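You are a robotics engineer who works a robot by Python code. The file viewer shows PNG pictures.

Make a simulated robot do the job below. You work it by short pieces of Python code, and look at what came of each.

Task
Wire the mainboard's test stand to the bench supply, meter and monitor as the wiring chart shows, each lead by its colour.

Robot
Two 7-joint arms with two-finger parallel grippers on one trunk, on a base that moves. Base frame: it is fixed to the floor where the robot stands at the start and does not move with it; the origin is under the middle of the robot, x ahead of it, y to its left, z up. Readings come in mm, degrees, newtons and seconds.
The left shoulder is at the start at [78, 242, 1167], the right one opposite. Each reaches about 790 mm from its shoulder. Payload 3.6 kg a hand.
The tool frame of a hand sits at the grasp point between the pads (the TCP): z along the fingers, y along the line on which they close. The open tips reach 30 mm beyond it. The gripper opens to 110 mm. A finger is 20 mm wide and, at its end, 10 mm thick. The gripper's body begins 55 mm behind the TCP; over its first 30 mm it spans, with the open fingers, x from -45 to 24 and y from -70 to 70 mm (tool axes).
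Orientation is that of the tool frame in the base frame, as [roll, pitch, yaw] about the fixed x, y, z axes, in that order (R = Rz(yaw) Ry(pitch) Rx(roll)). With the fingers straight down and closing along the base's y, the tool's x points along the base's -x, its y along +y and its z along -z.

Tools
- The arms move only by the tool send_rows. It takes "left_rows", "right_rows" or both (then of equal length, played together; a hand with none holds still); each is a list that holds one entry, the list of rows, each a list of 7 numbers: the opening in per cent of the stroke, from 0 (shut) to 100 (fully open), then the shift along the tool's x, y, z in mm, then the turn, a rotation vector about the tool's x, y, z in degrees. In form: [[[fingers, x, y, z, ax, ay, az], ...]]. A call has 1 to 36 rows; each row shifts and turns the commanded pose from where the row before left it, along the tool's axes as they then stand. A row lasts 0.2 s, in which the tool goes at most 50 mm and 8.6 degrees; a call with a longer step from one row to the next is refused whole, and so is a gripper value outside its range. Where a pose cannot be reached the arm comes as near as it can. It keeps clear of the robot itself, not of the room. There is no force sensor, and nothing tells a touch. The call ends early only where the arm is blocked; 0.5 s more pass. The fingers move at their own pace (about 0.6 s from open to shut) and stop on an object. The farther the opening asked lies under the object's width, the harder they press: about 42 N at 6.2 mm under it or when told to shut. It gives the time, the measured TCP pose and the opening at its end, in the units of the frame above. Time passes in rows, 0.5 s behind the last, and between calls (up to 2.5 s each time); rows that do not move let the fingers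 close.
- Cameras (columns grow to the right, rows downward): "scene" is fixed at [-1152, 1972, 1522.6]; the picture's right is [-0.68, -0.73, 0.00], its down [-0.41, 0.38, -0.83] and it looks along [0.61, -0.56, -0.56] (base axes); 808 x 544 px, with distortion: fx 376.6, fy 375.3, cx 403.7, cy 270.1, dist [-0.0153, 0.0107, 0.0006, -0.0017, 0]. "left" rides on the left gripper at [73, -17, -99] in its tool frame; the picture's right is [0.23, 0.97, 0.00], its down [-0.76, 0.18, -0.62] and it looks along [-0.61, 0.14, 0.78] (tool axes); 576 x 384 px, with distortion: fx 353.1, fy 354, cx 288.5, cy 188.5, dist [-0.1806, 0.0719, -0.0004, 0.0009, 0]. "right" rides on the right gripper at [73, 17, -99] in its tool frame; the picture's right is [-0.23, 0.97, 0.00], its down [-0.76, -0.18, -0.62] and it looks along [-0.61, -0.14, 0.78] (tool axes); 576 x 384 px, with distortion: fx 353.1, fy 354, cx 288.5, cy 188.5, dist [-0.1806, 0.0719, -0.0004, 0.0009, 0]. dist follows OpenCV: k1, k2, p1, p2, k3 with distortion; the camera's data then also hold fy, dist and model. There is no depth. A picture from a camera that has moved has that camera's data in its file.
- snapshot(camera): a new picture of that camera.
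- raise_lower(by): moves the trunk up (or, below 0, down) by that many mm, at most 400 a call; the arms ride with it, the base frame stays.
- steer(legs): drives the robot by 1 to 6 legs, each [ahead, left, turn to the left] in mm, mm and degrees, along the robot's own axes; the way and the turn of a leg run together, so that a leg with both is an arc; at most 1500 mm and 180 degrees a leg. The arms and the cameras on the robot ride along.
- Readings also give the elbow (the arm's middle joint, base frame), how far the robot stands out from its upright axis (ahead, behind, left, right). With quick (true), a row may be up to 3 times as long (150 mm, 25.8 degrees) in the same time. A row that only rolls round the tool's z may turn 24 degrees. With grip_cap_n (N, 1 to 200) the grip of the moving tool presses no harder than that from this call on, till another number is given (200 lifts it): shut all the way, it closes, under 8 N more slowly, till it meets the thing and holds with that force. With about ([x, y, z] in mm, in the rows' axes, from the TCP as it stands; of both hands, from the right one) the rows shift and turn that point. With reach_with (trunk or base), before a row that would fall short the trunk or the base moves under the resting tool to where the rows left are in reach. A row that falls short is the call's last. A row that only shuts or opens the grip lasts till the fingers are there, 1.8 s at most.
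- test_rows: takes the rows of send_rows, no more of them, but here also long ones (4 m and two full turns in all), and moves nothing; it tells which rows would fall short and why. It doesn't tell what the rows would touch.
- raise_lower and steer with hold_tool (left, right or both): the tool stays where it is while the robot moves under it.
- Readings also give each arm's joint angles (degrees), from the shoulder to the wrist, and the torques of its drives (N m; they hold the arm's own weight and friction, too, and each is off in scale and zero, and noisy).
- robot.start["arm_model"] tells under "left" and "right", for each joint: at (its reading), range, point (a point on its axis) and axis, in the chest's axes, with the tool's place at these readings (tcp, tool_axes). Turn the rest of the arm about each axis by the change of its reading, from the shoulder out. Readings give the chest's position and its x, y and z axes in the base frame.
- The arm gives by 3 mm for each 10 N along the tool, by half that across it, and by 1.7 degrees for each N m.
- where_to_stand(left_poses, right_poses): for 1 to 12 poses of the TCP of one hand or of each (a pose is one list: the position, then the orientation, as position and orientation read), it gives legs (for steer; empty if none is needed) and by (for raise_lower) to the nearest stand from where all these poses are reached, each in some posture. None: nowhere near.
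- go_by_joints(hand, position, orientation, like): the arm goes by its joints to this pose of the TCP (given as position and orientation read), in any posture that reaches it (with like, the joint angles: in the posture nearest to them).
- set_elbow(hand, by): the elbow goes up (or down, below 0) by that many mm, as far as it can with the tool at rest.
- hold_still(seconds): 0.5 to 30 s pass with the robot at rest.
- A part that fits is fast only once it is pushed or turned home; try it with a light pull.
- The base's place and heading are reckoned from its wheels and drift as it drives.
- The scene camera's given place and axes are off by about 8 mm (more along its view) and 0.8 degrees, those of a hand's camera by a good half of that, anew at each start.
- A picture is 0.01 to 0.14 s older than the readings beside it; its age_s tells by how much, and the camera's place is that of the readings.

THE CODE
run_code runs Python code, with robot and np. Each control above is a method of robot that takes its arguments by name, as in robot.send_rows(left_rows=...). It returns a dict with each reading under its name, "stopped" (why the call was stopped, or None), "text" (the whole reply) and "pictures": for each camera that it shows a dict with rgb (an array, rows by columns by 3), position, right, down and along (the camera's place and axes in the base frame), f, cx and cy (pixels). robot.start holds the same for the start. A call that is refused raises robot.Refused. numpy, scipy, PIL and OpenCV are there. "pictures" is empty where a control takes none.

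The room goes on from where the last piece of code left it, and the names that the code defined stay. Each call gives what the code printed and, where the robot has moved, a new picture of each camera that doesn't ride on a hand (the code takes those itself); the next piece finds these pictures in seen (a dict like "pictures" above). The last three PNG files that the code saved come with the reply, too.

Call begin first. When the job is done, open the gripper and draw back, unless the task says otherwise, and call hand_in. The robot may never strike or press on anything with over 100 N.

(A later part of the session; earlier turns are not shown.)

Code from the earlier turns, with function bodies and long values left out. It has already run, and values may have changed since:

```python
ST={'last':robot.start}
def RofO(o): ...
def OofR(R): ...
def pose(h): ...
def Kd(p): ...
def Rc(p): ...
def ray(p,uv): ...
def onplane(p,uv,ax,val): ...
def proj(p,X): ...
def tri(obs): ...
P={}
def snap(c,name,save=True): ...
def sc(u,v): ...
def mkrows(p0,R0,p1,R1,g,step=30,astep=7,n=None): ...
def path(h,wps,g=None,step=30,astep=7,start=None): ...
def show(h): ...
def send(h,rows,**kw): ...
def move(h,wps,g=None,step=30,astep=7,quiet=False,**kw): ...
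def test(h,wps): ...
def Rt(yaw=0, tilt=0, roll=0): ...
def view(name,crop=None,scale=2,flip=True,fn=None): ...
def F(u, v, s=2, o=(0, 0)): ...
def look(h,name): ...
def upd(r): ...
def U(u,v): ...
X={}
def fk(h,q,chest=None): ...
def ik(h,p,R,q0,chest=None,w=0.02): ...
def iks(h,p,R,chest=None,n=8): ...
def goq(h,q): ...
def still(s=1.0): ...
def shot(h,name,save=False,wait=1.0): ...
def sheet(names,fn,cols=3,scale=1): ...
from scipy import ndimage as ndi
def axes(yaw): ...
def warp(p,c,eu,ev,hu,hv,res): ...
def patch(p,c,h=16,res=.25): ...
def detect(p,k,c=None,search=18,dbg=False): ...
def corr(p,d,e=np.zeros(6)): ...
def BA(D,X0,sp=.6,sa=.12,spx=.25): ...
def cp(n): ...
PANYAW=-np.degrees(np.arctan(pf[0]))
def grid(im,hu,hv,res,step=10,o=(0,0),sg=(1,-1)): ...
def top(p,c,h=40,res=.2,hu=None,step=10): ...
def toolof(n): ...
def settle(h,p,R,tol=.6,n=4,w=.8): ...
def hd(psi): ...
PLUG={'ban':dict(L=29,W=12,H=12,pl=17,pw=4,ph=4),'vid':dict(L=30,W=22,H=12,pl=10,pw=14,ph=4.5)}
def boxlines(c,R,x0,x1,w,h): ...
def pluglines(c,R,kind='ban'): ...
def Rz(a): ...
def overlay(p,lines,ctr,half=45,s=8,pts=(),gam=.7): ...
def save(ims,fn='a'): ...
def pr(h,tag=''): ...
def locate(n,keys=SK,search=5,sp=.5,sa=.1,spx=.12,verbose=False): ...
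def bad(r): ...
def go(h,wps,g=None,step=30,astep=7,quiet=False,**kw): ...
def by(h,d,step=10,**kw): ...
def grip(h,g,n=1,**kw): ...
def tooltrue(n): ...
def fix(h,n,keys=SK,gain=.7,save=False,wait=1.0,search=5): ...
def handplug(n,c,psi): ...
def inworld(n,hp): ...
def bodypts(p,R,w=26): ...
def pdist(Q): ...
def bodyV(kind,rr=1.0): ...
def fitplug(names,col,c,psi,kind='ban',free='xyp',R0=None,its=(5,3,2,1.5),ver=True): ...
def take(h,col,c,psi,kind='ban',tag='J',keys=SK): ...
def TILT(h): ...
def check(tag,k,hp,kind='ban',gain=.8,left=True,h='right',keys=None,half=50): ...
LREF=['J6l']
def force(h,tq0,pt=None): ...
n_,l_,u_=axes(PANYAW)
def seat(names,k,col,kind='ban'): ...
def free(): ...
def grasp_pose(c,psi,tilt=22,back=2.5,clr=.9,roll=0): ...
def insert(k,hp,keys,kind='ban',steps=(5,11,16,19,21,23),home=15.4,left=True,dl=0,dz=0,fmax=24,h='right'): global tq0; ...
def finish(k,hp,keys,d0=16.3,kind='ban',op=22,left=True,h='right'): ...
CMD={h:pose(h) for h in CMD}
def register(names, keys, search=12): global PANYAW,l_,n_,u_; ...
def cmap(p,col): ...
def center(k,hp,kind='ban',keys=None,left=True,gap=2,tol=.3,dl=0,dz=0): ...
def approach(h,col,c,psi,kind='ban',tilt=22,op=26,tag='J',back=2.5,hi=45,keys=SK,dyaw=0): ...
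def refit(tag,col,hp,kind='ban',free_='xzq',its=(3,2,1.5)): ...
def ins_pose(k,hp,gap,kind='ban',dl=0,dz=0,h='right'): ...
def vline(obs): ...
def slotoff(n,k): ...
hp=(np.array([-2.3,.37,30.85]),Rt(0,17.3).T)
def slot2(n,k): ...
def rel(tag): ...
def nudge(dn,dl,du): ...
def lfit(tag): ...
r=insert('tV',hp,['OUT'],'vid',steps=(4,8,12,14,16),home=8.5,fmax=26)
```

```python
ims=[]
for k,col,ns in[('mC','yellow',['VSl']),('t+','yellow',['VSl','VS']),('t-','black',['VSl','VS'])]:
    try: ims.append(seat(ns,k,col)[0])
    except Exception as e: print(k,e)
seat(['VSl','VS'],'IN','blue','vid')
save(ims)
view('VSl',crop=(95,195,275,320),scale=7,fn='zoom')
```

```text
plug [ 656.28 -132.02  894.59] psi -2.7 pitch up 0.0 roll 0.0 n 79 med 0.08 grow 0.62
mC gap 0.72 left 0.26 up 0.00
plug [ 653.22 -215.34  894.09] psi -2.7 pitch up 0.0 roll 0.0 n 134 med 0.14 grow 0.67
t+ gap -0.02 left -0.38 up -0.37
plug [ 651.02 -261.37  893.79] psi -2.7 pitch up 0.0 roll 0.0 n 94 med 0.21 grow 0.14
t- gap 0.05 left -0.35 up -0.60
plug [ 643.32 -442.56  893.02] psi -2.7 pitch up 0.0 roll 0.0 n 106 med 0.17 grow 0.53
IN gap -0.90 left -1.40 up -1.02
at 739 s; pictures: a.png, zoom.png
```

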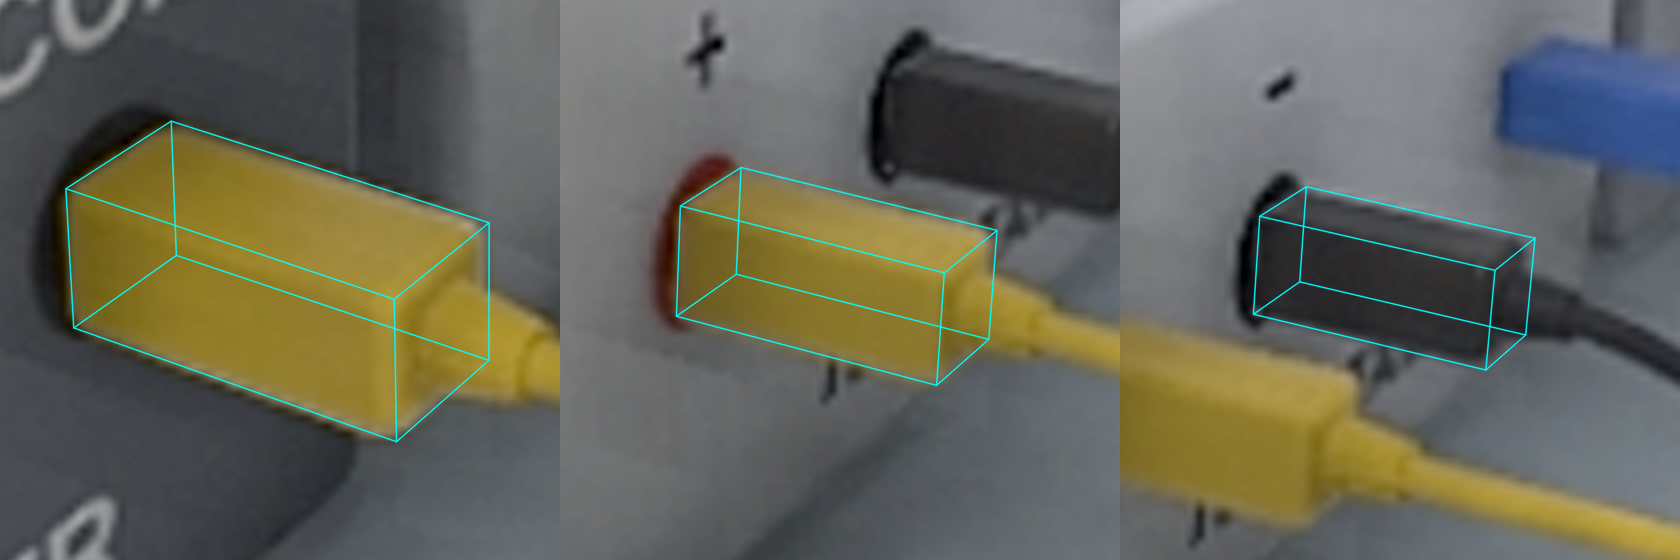

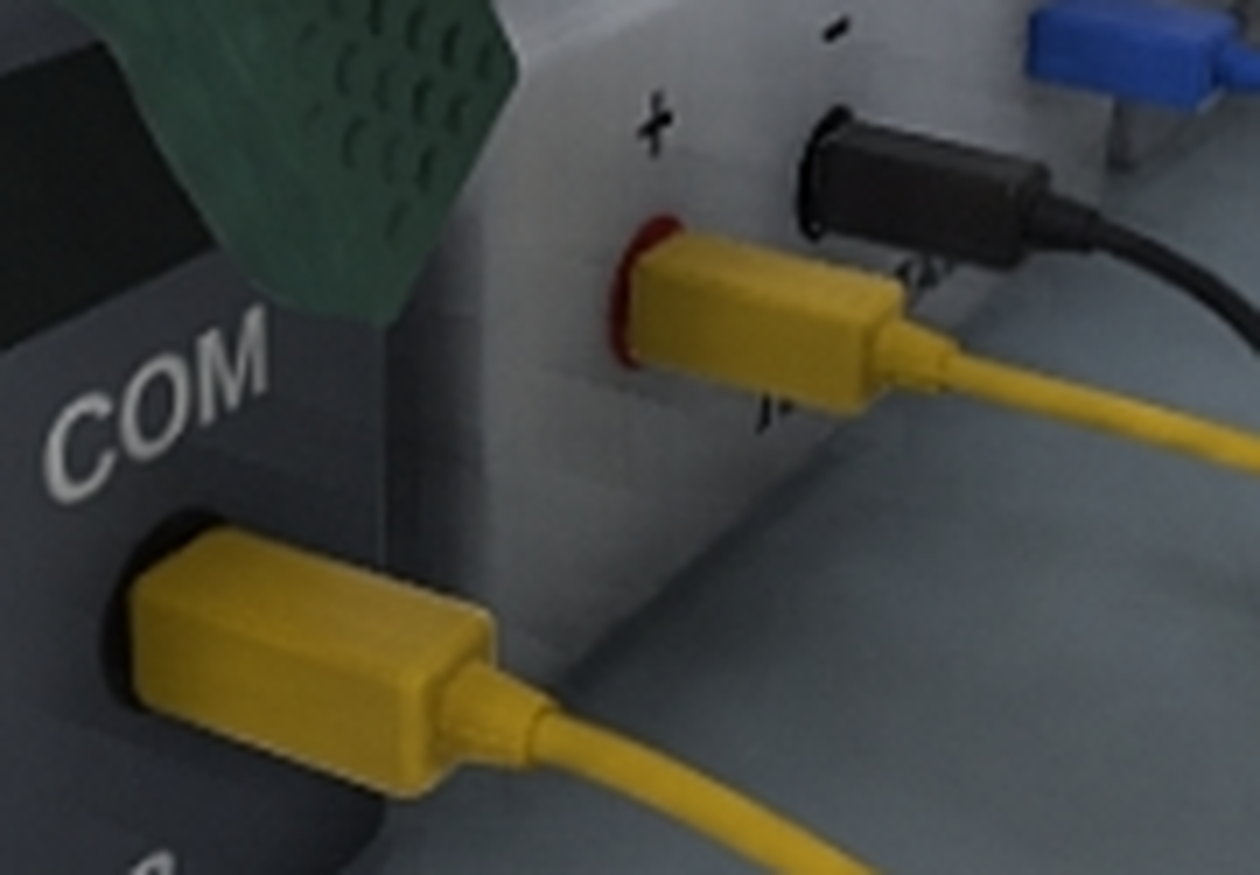

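```python
go('left',[(np.array([560,10,1000.]),Rt(-88,36))],step=25)
fix('left','E1l',['mV','sE'],save=False)
go('left',[(np.array([555,100,1010.]),Rt(-88,36))],step=25)
fix('left','E2l',['mV','sE'],save=True)
go('left',[(np.array([540,200,1030.]),Rt(-88,30))],step=25)
fix('left','E3l',['mV','sE'],save=False)
go('right',[(np.array([580,-320,1000.]),Rt(-2.7,17)),(np.array([590,-130,1000.]),Rt(-2.7,17)),(np.array([600,-125,975.]),Rt(-2.7,17))],g=100,step=25)
fix('right','E1',['mV','sE'],save=True)
ims=[]
for k,col,ns in[('mC','yellow',['E1','VSl','E1l']),('t+','yellow',['E1','VSl','VS']),('mA','red',['E1','E1l','E2l'])]:
    try: ims.append(seat(ns,k,col)[0])
    except Exception as e: print(k,e)
save(ims)
```

```text
d [-0.3 -0.3  2.2] left t 740.7 pos [559.7, 9.7, 1002.2] ori [179.7, 35.9, 92.0] w 109.9 q [79.3, 17.1, -75.9, 78.3, 111.6, -75.3, -11.9] elb [380.7, 352.5, 1140.6]
E1l ['mV'] e [ 1.22  1.5  -0.74  0.09 -0.01  0.11] res px 0.02
  true-cmd [-0.11 -2.4  -0.29] [ 0.16 -0.16  0.24]
  d [-0.5  0.4  1.1] left t 742.9 pos [554.5, 100.4, 1011.1] ori [179.7, 36.0, 91.8] w 109.9 q [77.8, 31.5, -72.8, 87.8, 117.3, -79.1, -15.7] elb [352.4, 423.0, 1142.6]
E2l ['mV', 'sE'] e [-0.06 -0.22 -1.2   0.04  0.04  0.07] res px 0.05
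  true-cmd [-0.03  1.58  0.34] [ 0.2  -0.05  0.15]
  d [0.8 0.4 1.5] left t 745.3 pos [540.8, 200.4, 1031.5] ori [-179.8, 30.2, 92.1] w 109.9 q [80.5, 44.5, -72.1, 93.6, 125.3, -88.7, -16.8] elb [323.8, 484.5, 1168.2]
E3l ['mV', 'sE'] e [ 0.11  0.46 -0.19  0.05  0.   -0.02] res px 0.03
  true-cmd [ 1.21 -0.65 -0.06] [-0.15  0.36 -0.06]
  d [-1.1  0.9  1.1] right t 749.1 pos [598.9, -124.1, 976.1] ori [179.7, 16.9, 177.2] w 110.0 q [56.3, 18.9, -38.8, 88.7, 81.6, -130.7, 86.9] elb [329.9, -281.3, 1046.6]
E1 ['mV'] e [ 0.44  0.24  0.53  0.01 -0.04  0.01] res px 0.01
  true-cmd [-0.46  1.11 -0.58] [0.21 0.06 0.08]
plug [ 656.31 -132.08  894.55] psi -2.7 pitch up 0.0 roll 0.0 n 201 med 0.18 grow 0.67
mC gap 0.70 left 0.21 up -0.03
plug [ 653.14 -215.35  894.08] psi -2.7 pitch up 0.0 roll 0.0 n 172 med 0.14 grow 0.7
t+ gap 0.06 left -0.39 up -0.38
plug [660.41 -40.45 894.84] psi -2.7 pitch up 0.0 roll 0.0 n 147 med 0.15 grow 0.53
mA gap 0.71 left 0.17 up 0.07
at 750 s; pictures: scene, E2l.png, E1.png, a.png
```

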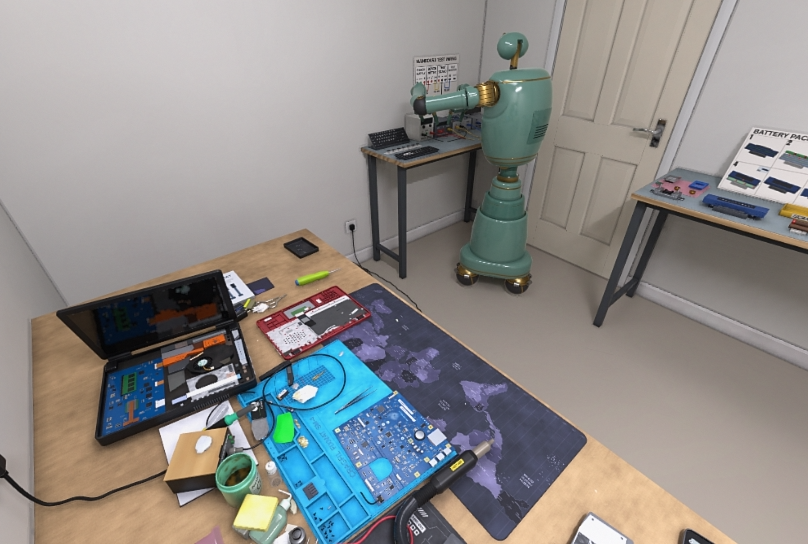

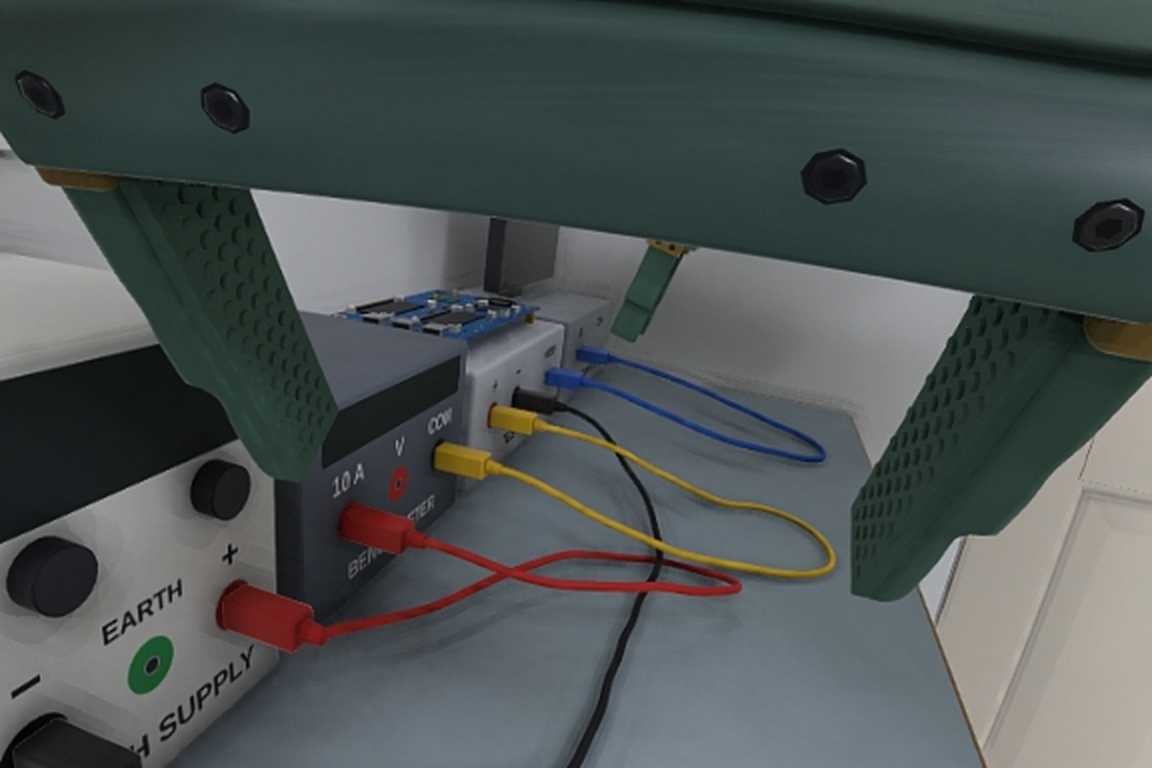

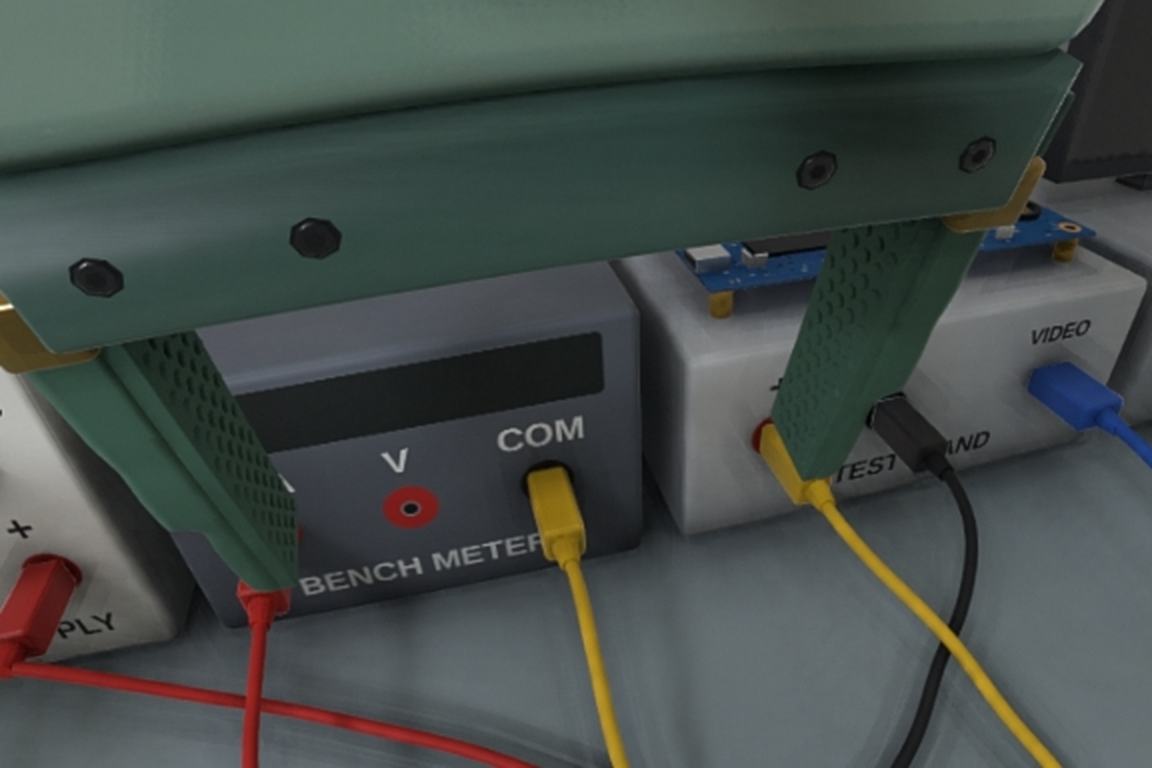

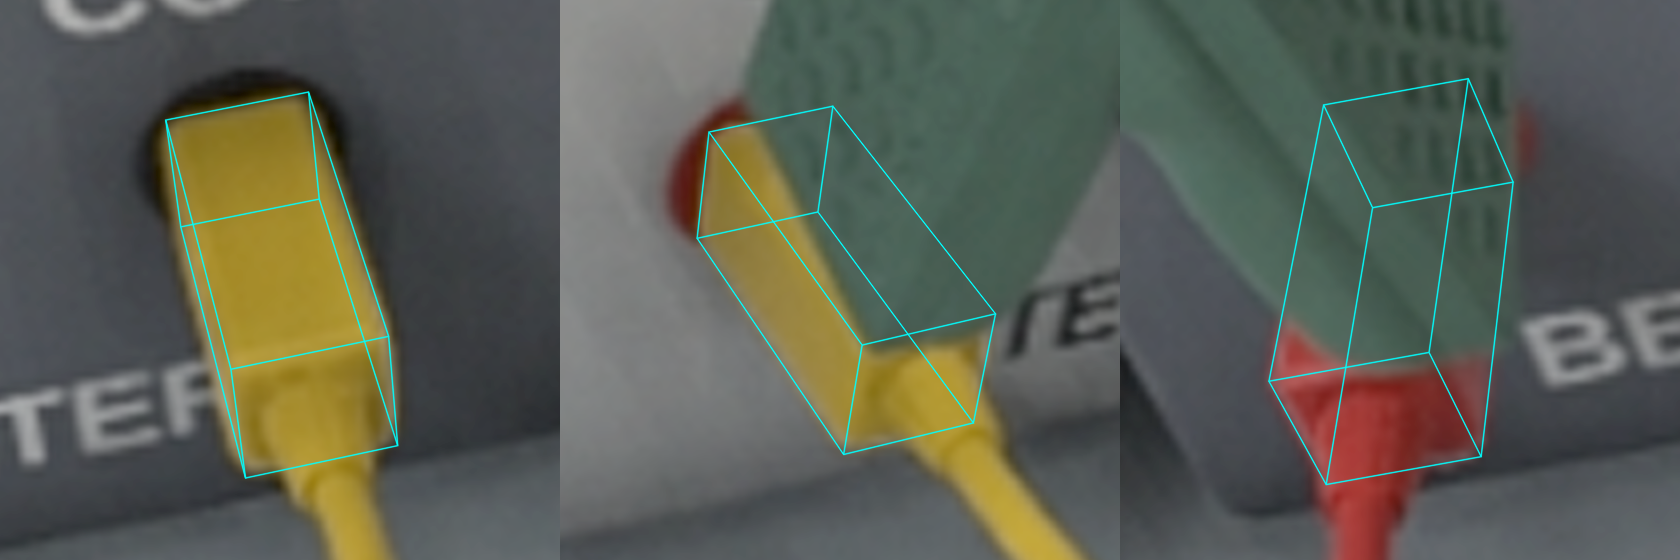

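```python
go('right',[(np.array([575,-60,1010.]),Rt(-2.7,17))],step=25,quiet=True)
go('left',[(np.array([500,280,1060.]),Rt(-90,25))],step=25,quiet=True)
go('right',[(np.array([560,60,1010.]),Rt(20,17)),(np.array([590,60,985.]),Rt(15,17))],step=25)
fix('right','E2',['mV','sE'],save=True)
ims=[]
for k,col,ns in[('s+','red',['E2','E2l','E3l']),('s-','black',['E2','E3l'])]:
    try: ims.append(seat(ns,k,col)[0])
    except Exception as e: print(k,e)
save(ims)
def ring(n,k,r=9):
    a=np.linspace(0,2*np.pi,40);pts=X[k]+r*np.cos(a)[:,None]*l_+r*np.sin(a)[:,None]*u_
    return overlay(cp(n),[(pts[i],pts[i+1]) for i in range(0,39,2)],X[k],half=22)
```

```text
d [-3.4  0.4  1.9] right t 754.3 pos [586.6, 60.4, 986.9] ori [-179.9, 17.1, -164.5] w 110.0 q [63.5, -2.9, -48.2, 74.3, 75.0, -125.1, 78.2] elb [355.5, -160.7, 1070.5]
E2 ['mV', 'sE'] e [ 0.25 -0.11  0.28  0.04 -0.03 -0.05] res px 0.03
  true-cmd [-1.2   0.18  0.85] [-0.18 -0.13 -0.01]
plug [666.83  35.22 895.12] psi -2.7 pitch up 0.0 roll 0.0 n 173 med 0.25 grow 0.54
s+ gap -2.23 left 0.29 up 0.26
plug [671.52 110.37 894.76] psi -2.7 pitch up 0.0 roll 0.0 n 94 med 0.27 grow 0.28
s- gap -3.44 left -0.22 up -0.20
at 755 s; pictures: scene, E2.png, a.png
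```

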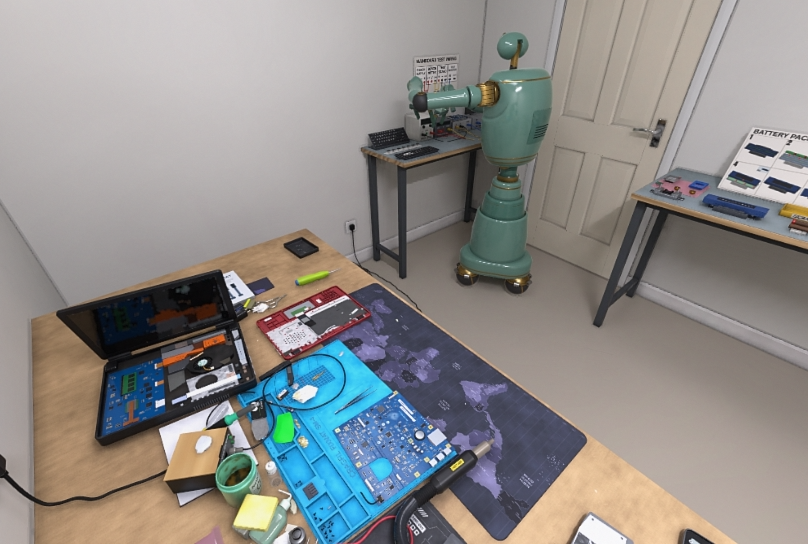

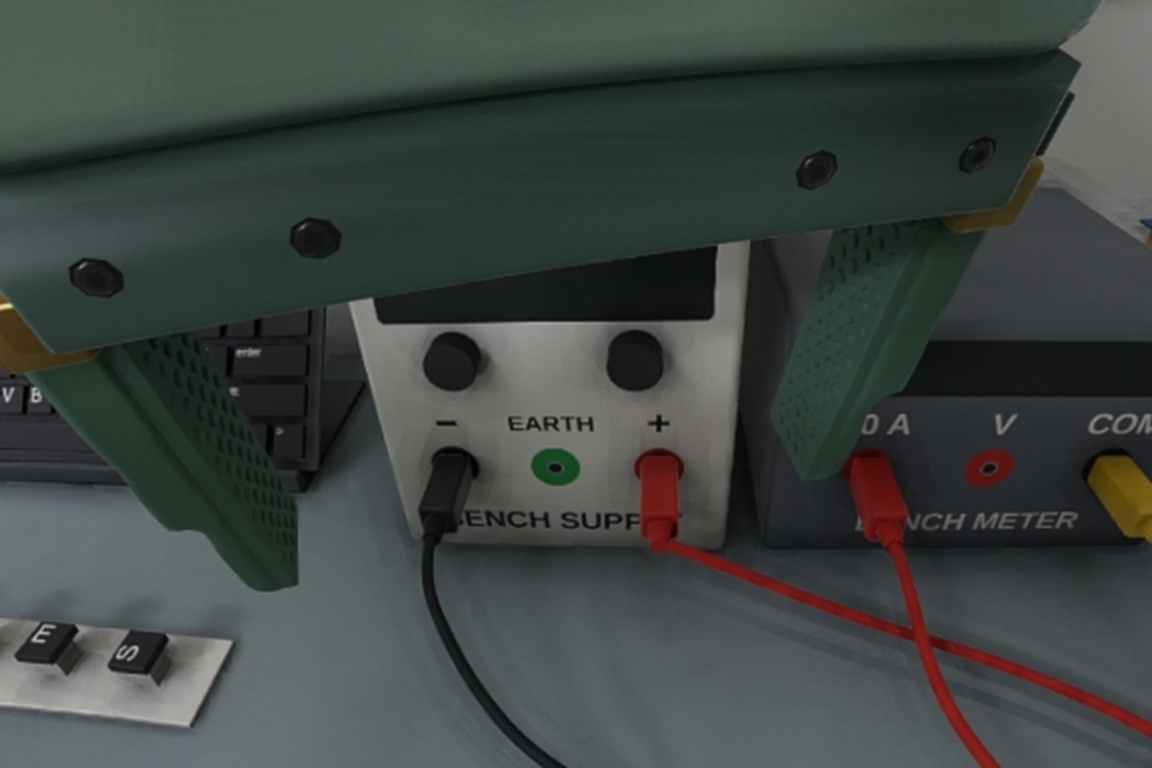

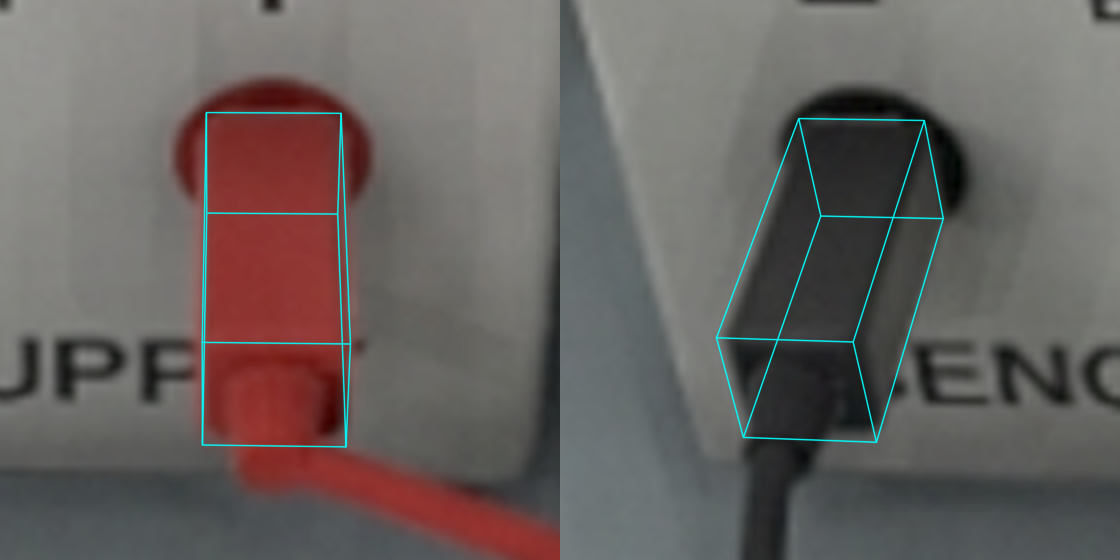

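```python
print(PLUG)
R_=Rt(0,22);tcp=np.array([-2.5,0,-3.5])-30*R_[:,2];hb=(R_.T@(-tcp)+[0,.37,0],R_.T);print(hb[0])
D0=PLUG['ban']['pl']-.7
go('right',[(np.array([565,20,1010.]),Rt(5,20)),(np.array([585,-130,1000.]),Rt(PANYAW,22))],g=26,step=25)
go('left',[(np.array([540,150,1030.]),Rt(-88,34)),(np.array([560,30,1000.]),Rt(-88,36))],step=25)
fix('left','PL',['mV','sE'],save=False);LREF[0]='PL'
ip,iR=ins_pose('mC',hb,-D0);print(ip,'clear',pdist(bodypts(ip,iR,29)).min())
go('right',[(ip-30*n_+45*u_,iR),(ip-8*n_+22*u_,iR)],step=12);fix('right','P0',['mV'],save=True)
shot('left','P0l',True,0)
```

```text
{'ban': {'L': 29, 'W': 12, 'H': 12, 'pl': 17, 'pw': 4, 'ph': 4}, 'vid': {'L': 29, 'W': 19, 'H': 10, 'pl': 10, 'pw': 14, 'ph': 4.5}}
[-3.63  0.37 27.69]
  d [0.8 0.6 0.7] right t 757.7 pos [585.8, -129.4, 1000.7] ori [-180.0, 21.7, 177.6] w 29.0 q [53.9, 20.2, -36.1, 97.9, 82.1, -136.0, 91.3] elb [317.8, -288.8, 1038.3]
  d [-1.5 -0.3  3.9] left t 760.5 pos [558.5, 29.7, 1003.9] ori [-179.9, 35.9, 92.0] w 109.9 q [79.2, 20.6, -75.3, 81.0, 113.1, -76.3, -12.5] elb [378.1, 373.4, 1140.3]
PL ['mV'] e [ 0.53  0.31 -0.01  0.01 -0.02  0.04] res px 0.01
  true-cmd [-1.27  0.11  1.11] [ 0.11 -0.09  0.03]
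[ 642.55 -132.01  918.91] clear 8.334820953302938
  d [ 0.74 -0.56  0.49] right t 763.2 pos [635.3, -132.2, 941.4] ori [179.9, 21.9, 177.5] w 29.0 q [54.5, 17.0, -37.8, 80.9, 65.4, -113.9, 71.9] elb [326.2, -272.8, 1034.9]
P0 ['mV'] e [-0.08  0.14 -0.07  0.    0.01  0.01] res px 0.0
  true-cmd [ 0.13 -0.6   0.13] [0.14 0.06 0.19]
at 764 s; pictures: scene, P0.png, P0l.png
```

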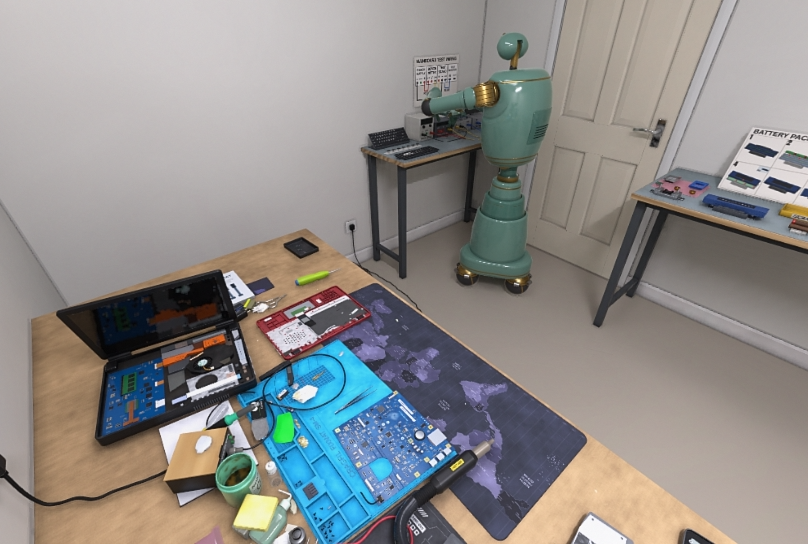

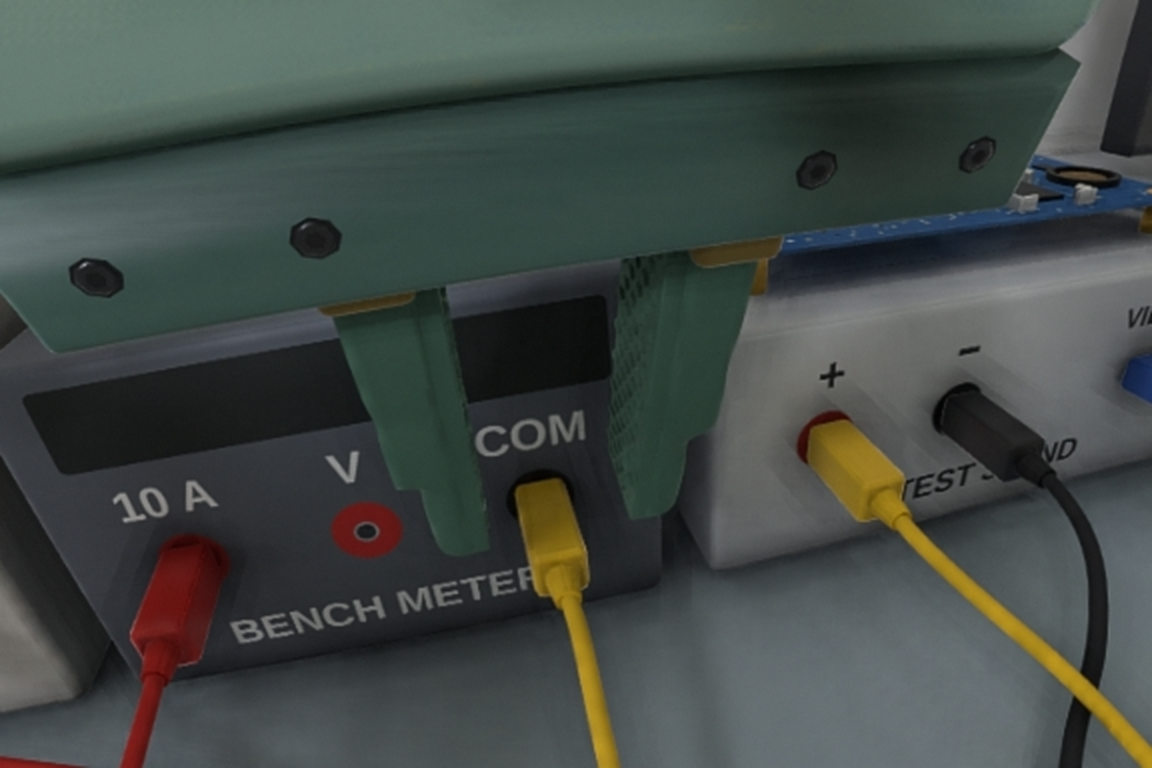

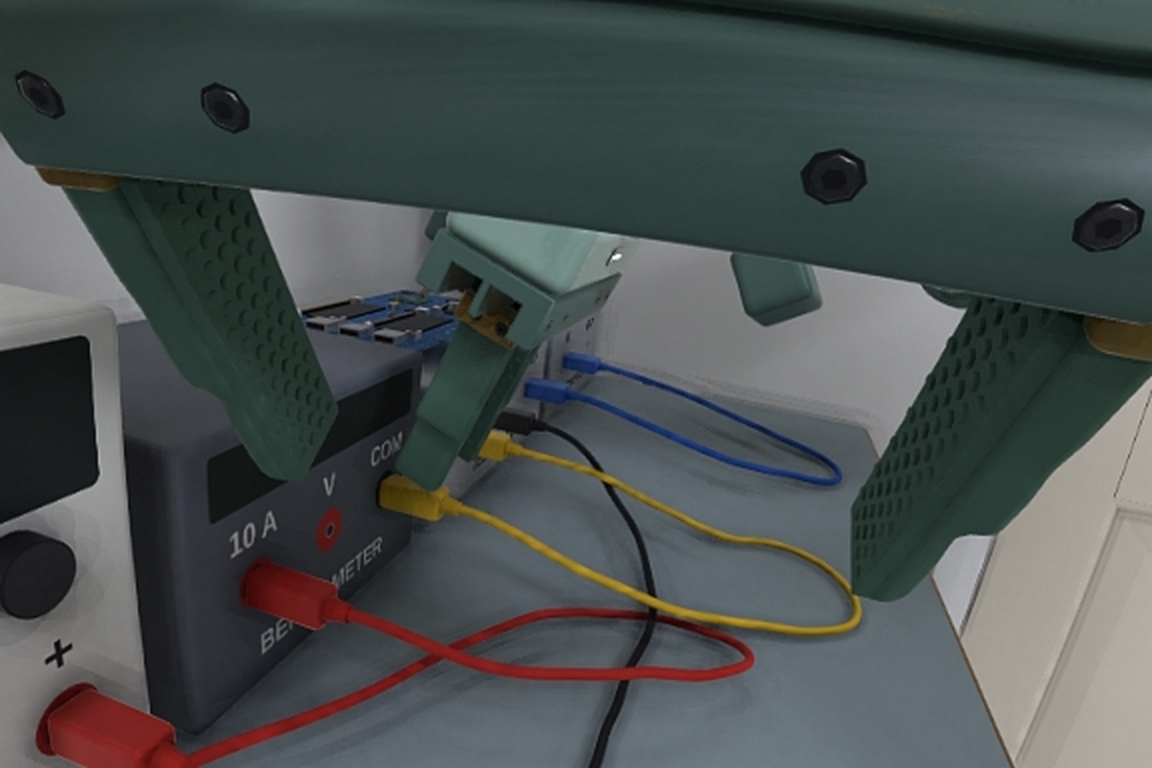

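```python
ip,iR=ins_pose('mC',hb,-D0)
go('right',[(ip-2*n_+6*u_,iR),(ip,iR)],step=4,quiet=True);fix('right','P1',['mV'])
ip,iR=ins_pose('mC',hb,-D0);go('right',[(ip,iR)],step=2,quiet=True);fix('right','P2',['mV'],gain=.4)
seat(['P2'],'mC','yellow')
pr('right');tq0=np.array(ST['last']['right_joint torques'])
grip('right',0);still(.5)
r=check('P3','mC',hb,gain=0,keys=['mV']);print(force('right',tq0))
```

```text
P1 ['mV'] e [ 0.05  0.79  0.28  0.02 -0.01  0.03] res px 0.01
  true-cmd [ 0.22  0.61 -2.02] [ 0.07 -0.02  0.12]
P2 ['mV'] e [-0.    0.51  0.13  0.01 -0.    0.02] res px 0.01
  true-cmd [-0.36  1.11 -0.32] [0.07 0.02 0.1 ]
plug [ 656.23 -132.13  894.59] psi -2.7 pitch up 0.0 roll 0.0 n 89 med 0.24 grow 0.65
mC gap 0.77 left 0.15 up 0.00
 768.4 [641.1, -131.8, 919.1] [179.9, 22.0, 177.6] w 29.0 chest [65.5, 45.2, 1225.7] tq [17.25, 1.36, 3.43, 3.9, -0.18, 0.04, 0.13]
grip 11.5
P3 ['mV'] e [ 0.26 -0.48  0.26 -0.01 -0.02 -0.02] res px 0.0
  true-cmd [-1.56 -0.37  0.56] [ 0.06  0.19 -0.03]
tip depth 14.58 left -0.17 up 0.33 | cmd 16.20 0.28 -0.08
 770.5 [641.2, -133.5, 920.5] [179.9, 22.0, 177.5] w 11.5 chest [65.5, 45.1, 1225.7] tq [18.25, 0.75, 3.58, 4.41, -0.15, 0.25, 0.1]
[0.7  0.86 1.21]
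at 771 s; pictures: scene, a.png
```

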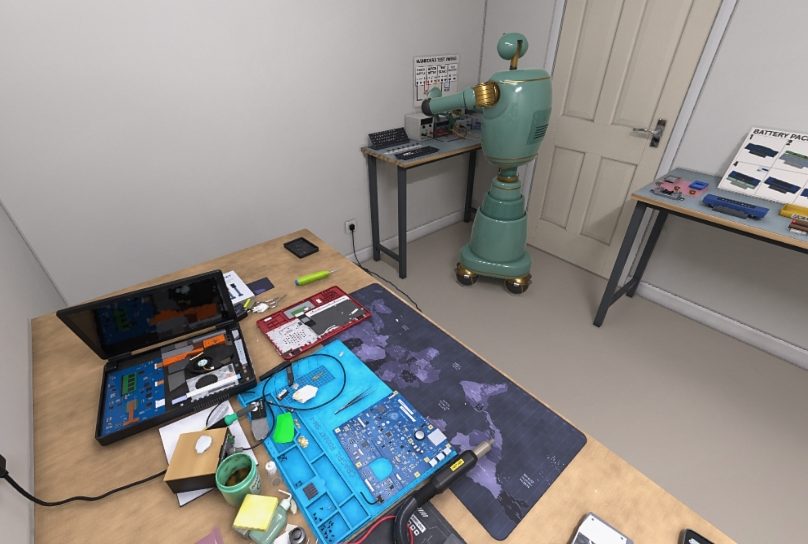

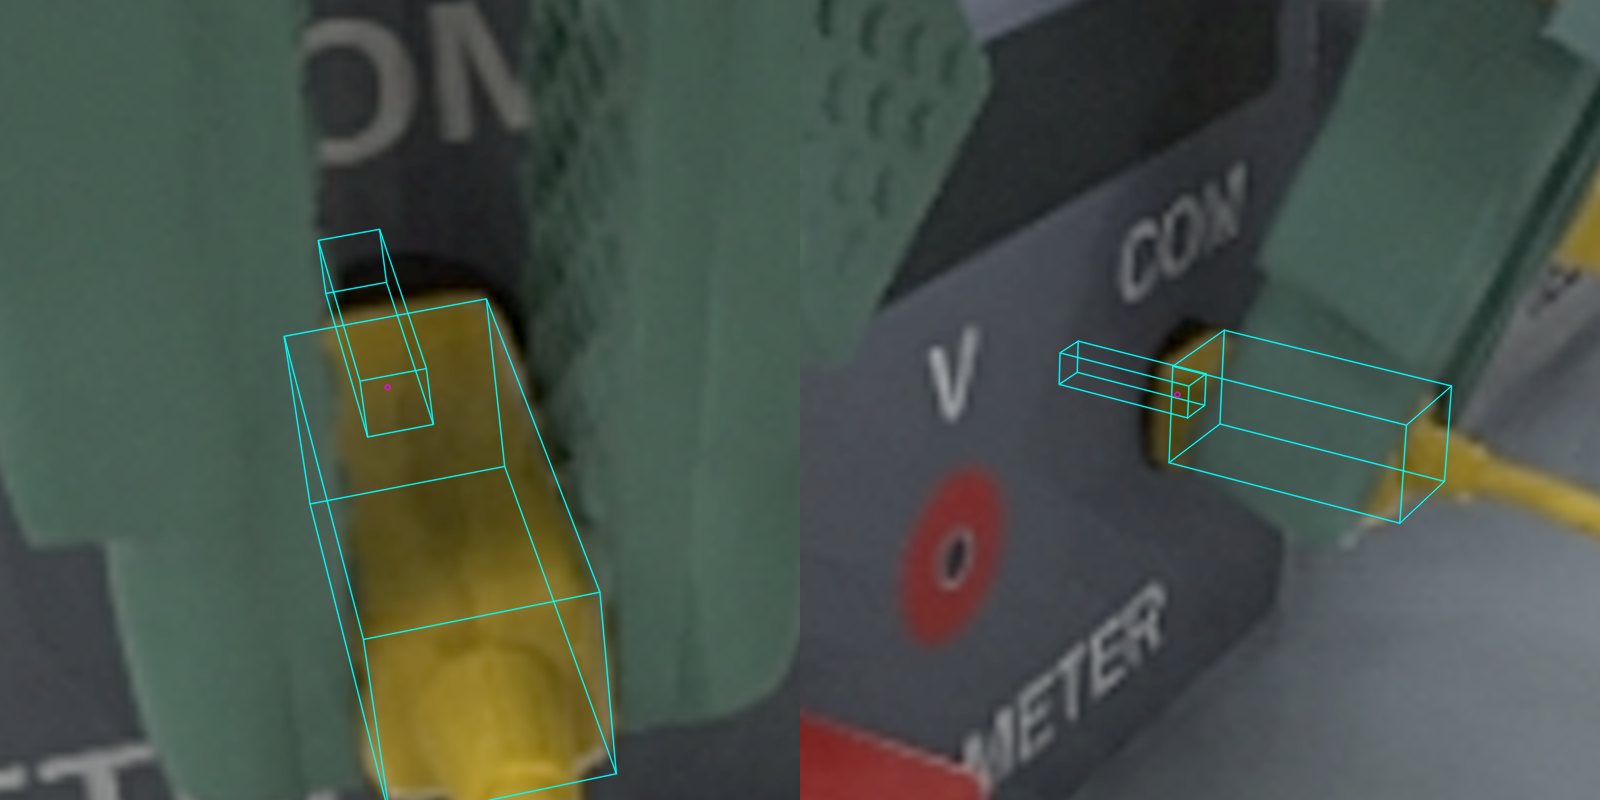

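```python
p0,R0=CMD['right']
def front(tag):
    # front edge of the plug's near side face, along the socket's axis, in the left picture
    p=cp(tag+'l');s=np.arange(-4,3.01,.05);v=[]
    for z in(-3,-1.5,0,1.5,3):
        Q=X['mC']+6*l_+z*u_+s[:,None]*n_;uv=proj(p,Q);v.append(ndi.map_coordinates(p['rgb'][...,0].astype(float)-p['rgb'][...,2],[uv[:,1],uv[:,0]],order=1))
    v=np.mean(v,0);g=np.clip(-np.gradient(v),0,None);w=np.clip(g-.4*g.max(),0,None);return (w*s).sum()/w.sum()
print('front',front('P3'))
for i,d in enumerate((3,6,8.5)):
    go('right',[(p0+n_*d,R0)],step=1,quiet=True);r=check('PP%d'%i,'mC',hb,gain=0,keys=['mV']);f=force('right',tq0);print('F',f,'front',front('PP%d'%i))
    if f[0]>27: break
go('right',[(p0,R0)],step=1.5,quiet=True);r=check('PP9','mC',hb,gain=0,keys=['mV']);print('F',force('right',tq0),'front',front('PP9'))
```

```text
front -0.5785966469462274
PP0 ['mV'] e [ 0.23 -0.39  0.24 -0.01 -0.01 -0.02] res px 0.0
  true-cmd [-3.42 -0.19  0.13] [0.02 0.37 0.13]
tip depth 15.63 left 0.03 up -0.24 | cmd 19.20 0.28 -0.08
 772.4 [641.4, -133.6, 920.6] [179.9, 21.7, 177.5] w 11.5 chest [65.2, 44.6, 1225.0] tq [19.65, 1.66, 4.25, 3.8, -0.99, 0.58, 0.1]
F [ 8.17  0.06 -0.67] front -0.5633188180559071
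PP1 ['mV'] e [ 0.13  0.72  0.39  0.02 -0.02  0.02] res px 0.01
  true-cmd [-7.2  -0.19  0.84] [-0.08  0.53  0.11]
tip depth 14.79 left -0.21 up 0.35 | cmd 22.20 0.28 -0.08
 774.2 [641.5, -133.6, 920.8] [-180.0, 21.4, 177.6] w 11.5 chest [63.8, 45.0, 1224.8] tq [22.35, 1.4, 5.06, 4.05, -1.64, 1.25, 0.06]
F [16.04  0.87 -0.69] front -0.32639158453370654
PP2 ['mV'] e [ 0.33  0.53  0.67  0.02 -0.03  0.02] res px 0.01
  true-cmd [-8.56  0.24  0.43] [-0.2   0.99  0.02]
tip depth 15.71 left 0.03 up -0.42 | cmd 24.70 0.28 -0.08
 776.0 [643.3, -131.9, 920.6] [-179.8, 20.9, 177.5] w 11.5 chest [61.8, 43.6, 1224.4] tq [25.47, 0.51, 5.86, 4.68, -2.2, 2.35, 0.02]
F [26.06  2.99 -1.13] front -0.34318837114631323
PP9 ['mV'] e [ 0.67 -0.56  0.9  -0.01 -0.05 -0.03] res px 0.01
  true-cmd [-1.68 -0.39  0.7 ] [-0.02  0.21 -0.06]
tip depth 14.45 left -0.24 up 0.45 | cmd 16.20 0.28 -0.08
 778.4 [641.3, -132.8, 919.4] [-179.9, 21.9, 177.5] w 11.5 chest [66.4, 44.3, 1224.3] tq [17.41, 0.01, 3.17, 4.41, 0.09, 0.53, 0.07]
F [ 1.56  2.24 -0.53] front -0.4344595891215242
at 778 s; pictures: scene, a.png
```

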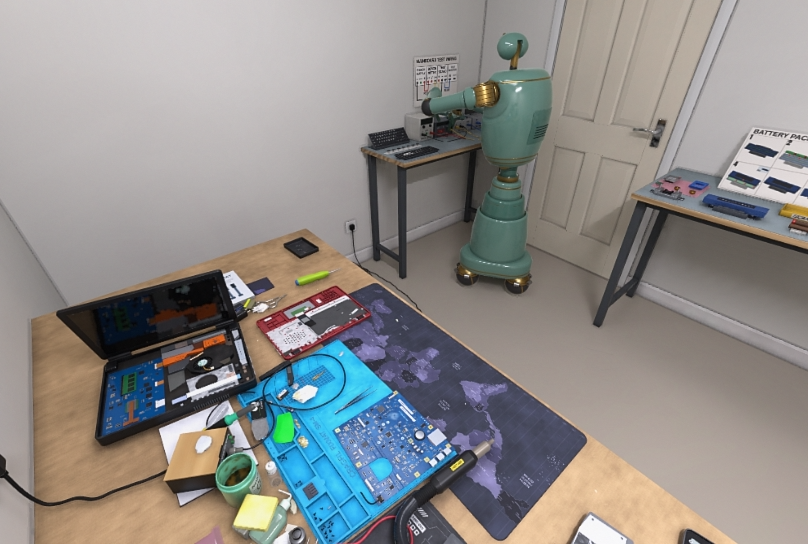

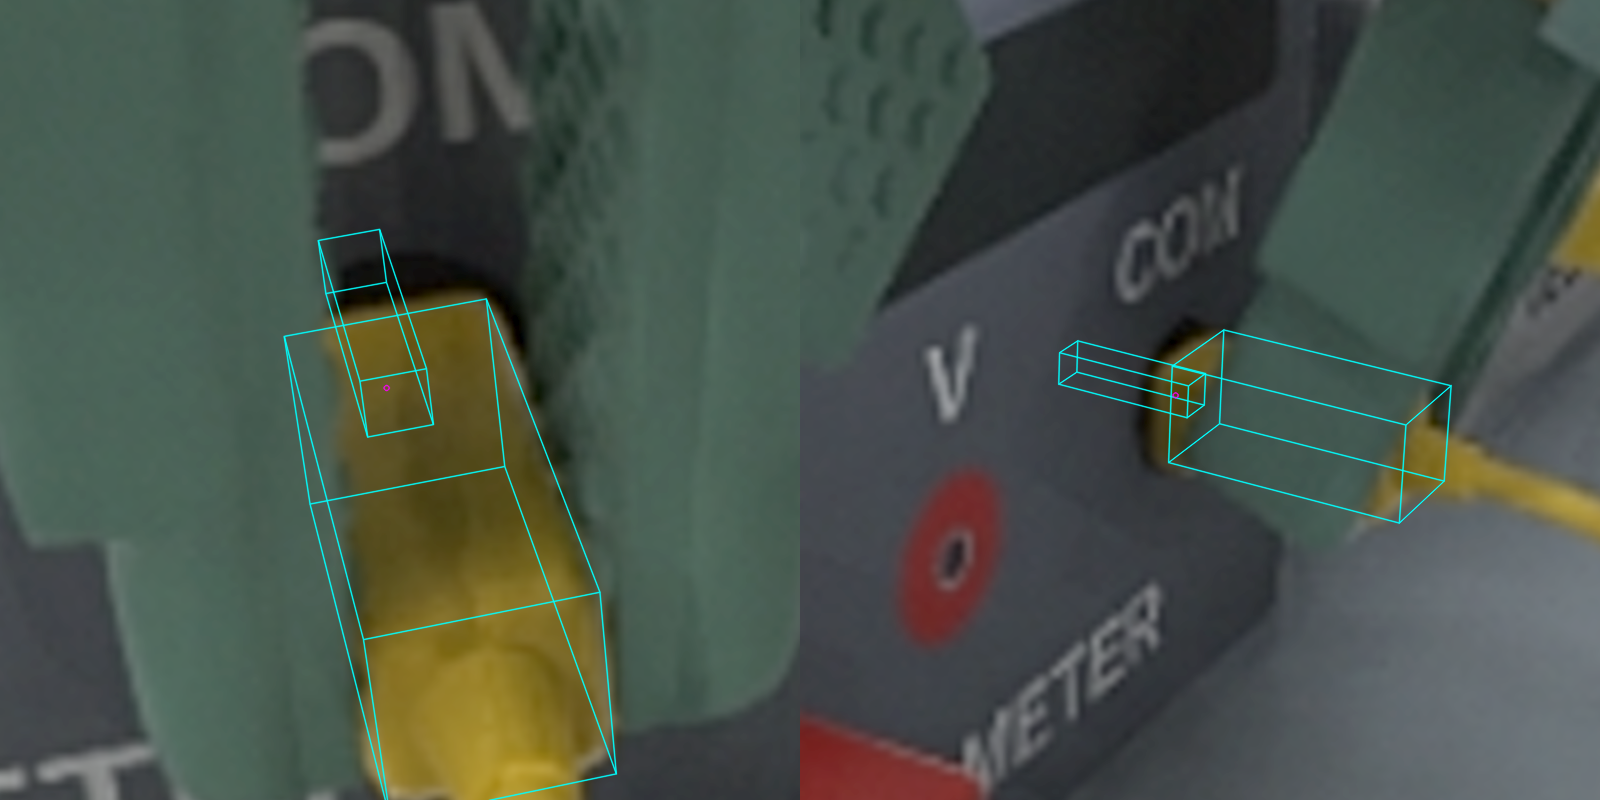

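```python
for i,d in enumerate((-2.5,5,0)):
    go('right',[(p0+n_*d,R0)],step=1.5,quiet=True);r=check('PQ%d'%i,'mC',hb,gain=0,keys=['mV']);f=force('right',tq0);print('F',f,'front',front('PQ%d'%i))
grip('right',22);by('right',-8*n_+22*u_,step=6,quiet=True)
fix('right','P5',['mV'],gain=.5);fix('left','P5l',['mV'],gain=0,wait=0);print('front',front('P5'))
save(seat(['P5','P5l'],'mC','yellow'))
by('right',-45*n_+45*u_,step=15)
```

```text
PQ0 ['mV'] e [ 0.51  0.04  0.87  0.01 -0.04 -0.  ] res px 0.01
  true-cmd [ 1.38 -0.3  -0.34] [-0.   -0.45 -0.12]
tip depth 15.28 left -0.04 up -0.07 | cmd 13.70 0.28 -0.08
 780.1 [641.0, -132.8, 919.1] [-179.9, 22.5, 177.3] w 11.5 chest [65.1, 45.1, 1224.7] tq [14.52, -0.02, 2.05, 4.13, 0.92, -0.11, 0.1]
F [-6.81  1.85 -0.72] front -0.6076468042548048
PQ1 ['mV'] e [ 0.2   1.14  0.58  0.03 -0.03  0.03] res px 0.01
  true-cmd [-5.19  0.04  0.28] [-0.14  0.74  0.07]
tip depth 15.70 left 0.06 up -0.37 | cmd 21.20 0.28 -0.08
 782.7 [641.6, -132.7, 919.8] [-179.8, 21.2, 177.5] w 11.5 chest [63.5, 44.8, 1224.6] tq [22.8, -0.39, 4.87, 4.88, -1.14, 1.72, 0.04]
F [16.04  3.53  0.04] front -0.310737641119659
PQ2 ['mV'] e [ 0.42  0.27  0.76  0.01 -0.04  0.01] res px 0.01
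  true-cmd [-1.   -0.18  0.21] [-0.13  0.1  -0.06]
tip depth 15.17 left -0.05 up 0.05 | cmd 16.20 0.28 -0.08
 784.7 [641.3, -132.8, 919.4] [-179.9, 22.0, 177.3] w 11.5 chest [65.2, 44.6, 1225.8] tq [16.87, -0.17, 2.87, 4.24, 0.28, 0.51, 0.07]
F [ 0.85  2.54 -1.14] front -0.5799984251421249
grip 23.8
P5 ['mV'] e [-0.42  1.08 -0.34  0.03  0.03  0.04] res px 0.01
  true-cmd [ 1.39  0.41 -0.55] [-0.12  0.07 -0.03]
P5l ['mV'] e [ 0.98  0.73 -0.28  0.04 -0.02  0.08] res px 0.02
  true-cmd [-0.76  0.01  0.69] [ 0.07 -0.05  0.09]
front -0.5720578697107491
plug [ 655.75 -132.23  894.95] psi -2.7 pitch up 0.0 roll 0.0 n 129 med 0.19 grow 0.92
mC gap 1.24 left 0.03 up 0.36
  d [-0.75 -0.67 -0.47] right t 788.8 pos [589.2, -129.9, 985.2] ori [-179.8, 22.0, 177.4] w 23.8 q [52.1, 19.4, -35.3, 96.4, 77.3, -132.3, 87.3] elb [313.9, -284.9, 1028.7]
at 789 s; pictures: scene, a.png
```

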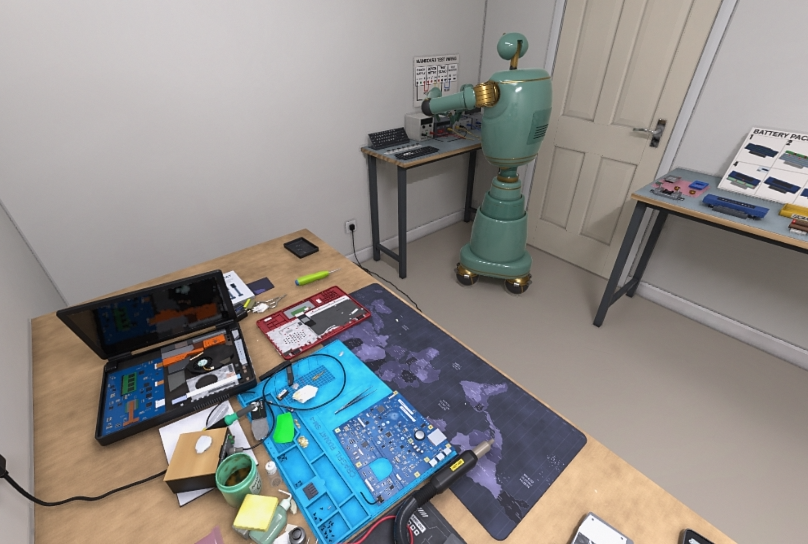

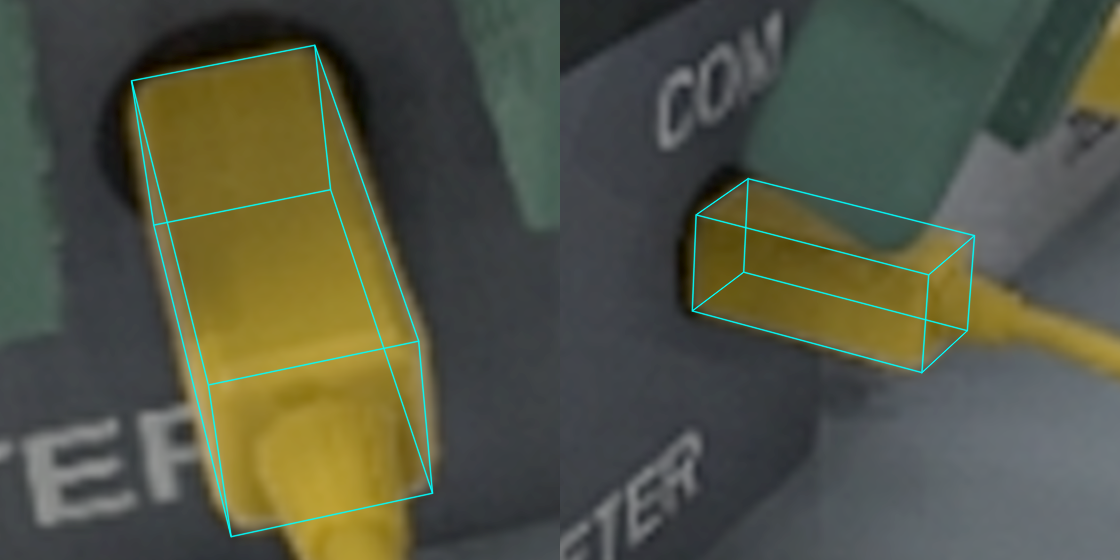

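```python
go('left',[(np.array([530,120,1040.]),Rt(-88,32)),(np.array([480,280,1080.]),Rt(-80,25))],g=100,step=25)
go('right',[(np.array([520,-150,1050.]),Rt(-3,25)),(np.array([470,-170,1100.]),Rt(-3,30))],g=100,step=25)
shot('right','Z0',True);shot('left','Z0l',True,0)
print(list(P)[:25])
```

```text
d [-1.7  3.4 -0.3] left t 791.7 pos [478.3, 283.4, 1079.7] ori [179.7, 25.0, 99.6] w 109.9 q [87.2, 63.0, -72.7, 111.3, 130.7, -94.0, -4.8] elb [253.0, 553.1, 1204.2]
  d [-2.  -1.3  1.2] right t 793.7 pos [468.0, -171.3, 1101.2] ori [-179.8, 29.9, 177.1] w 109.8 q [68.5, 47.2, -48.0, 133.0, 112.8, -141.3, 123.4] elb [295.9, -411.1, 1133.4]
['L0', 'R0', 'L1', 'L2', 'L3', 'L4', 'L5', 'R1', 'R2', 'C0', 'C1', 'C2', 'C3', 'C4', 'C5', 'C6', 'C7', 'C8', 'C9', 'C10', 'C11', 'D0', 'D1', 'D2', 'D3']
at 795 s; pictures: scene, Z0.png, Z0l.png
```

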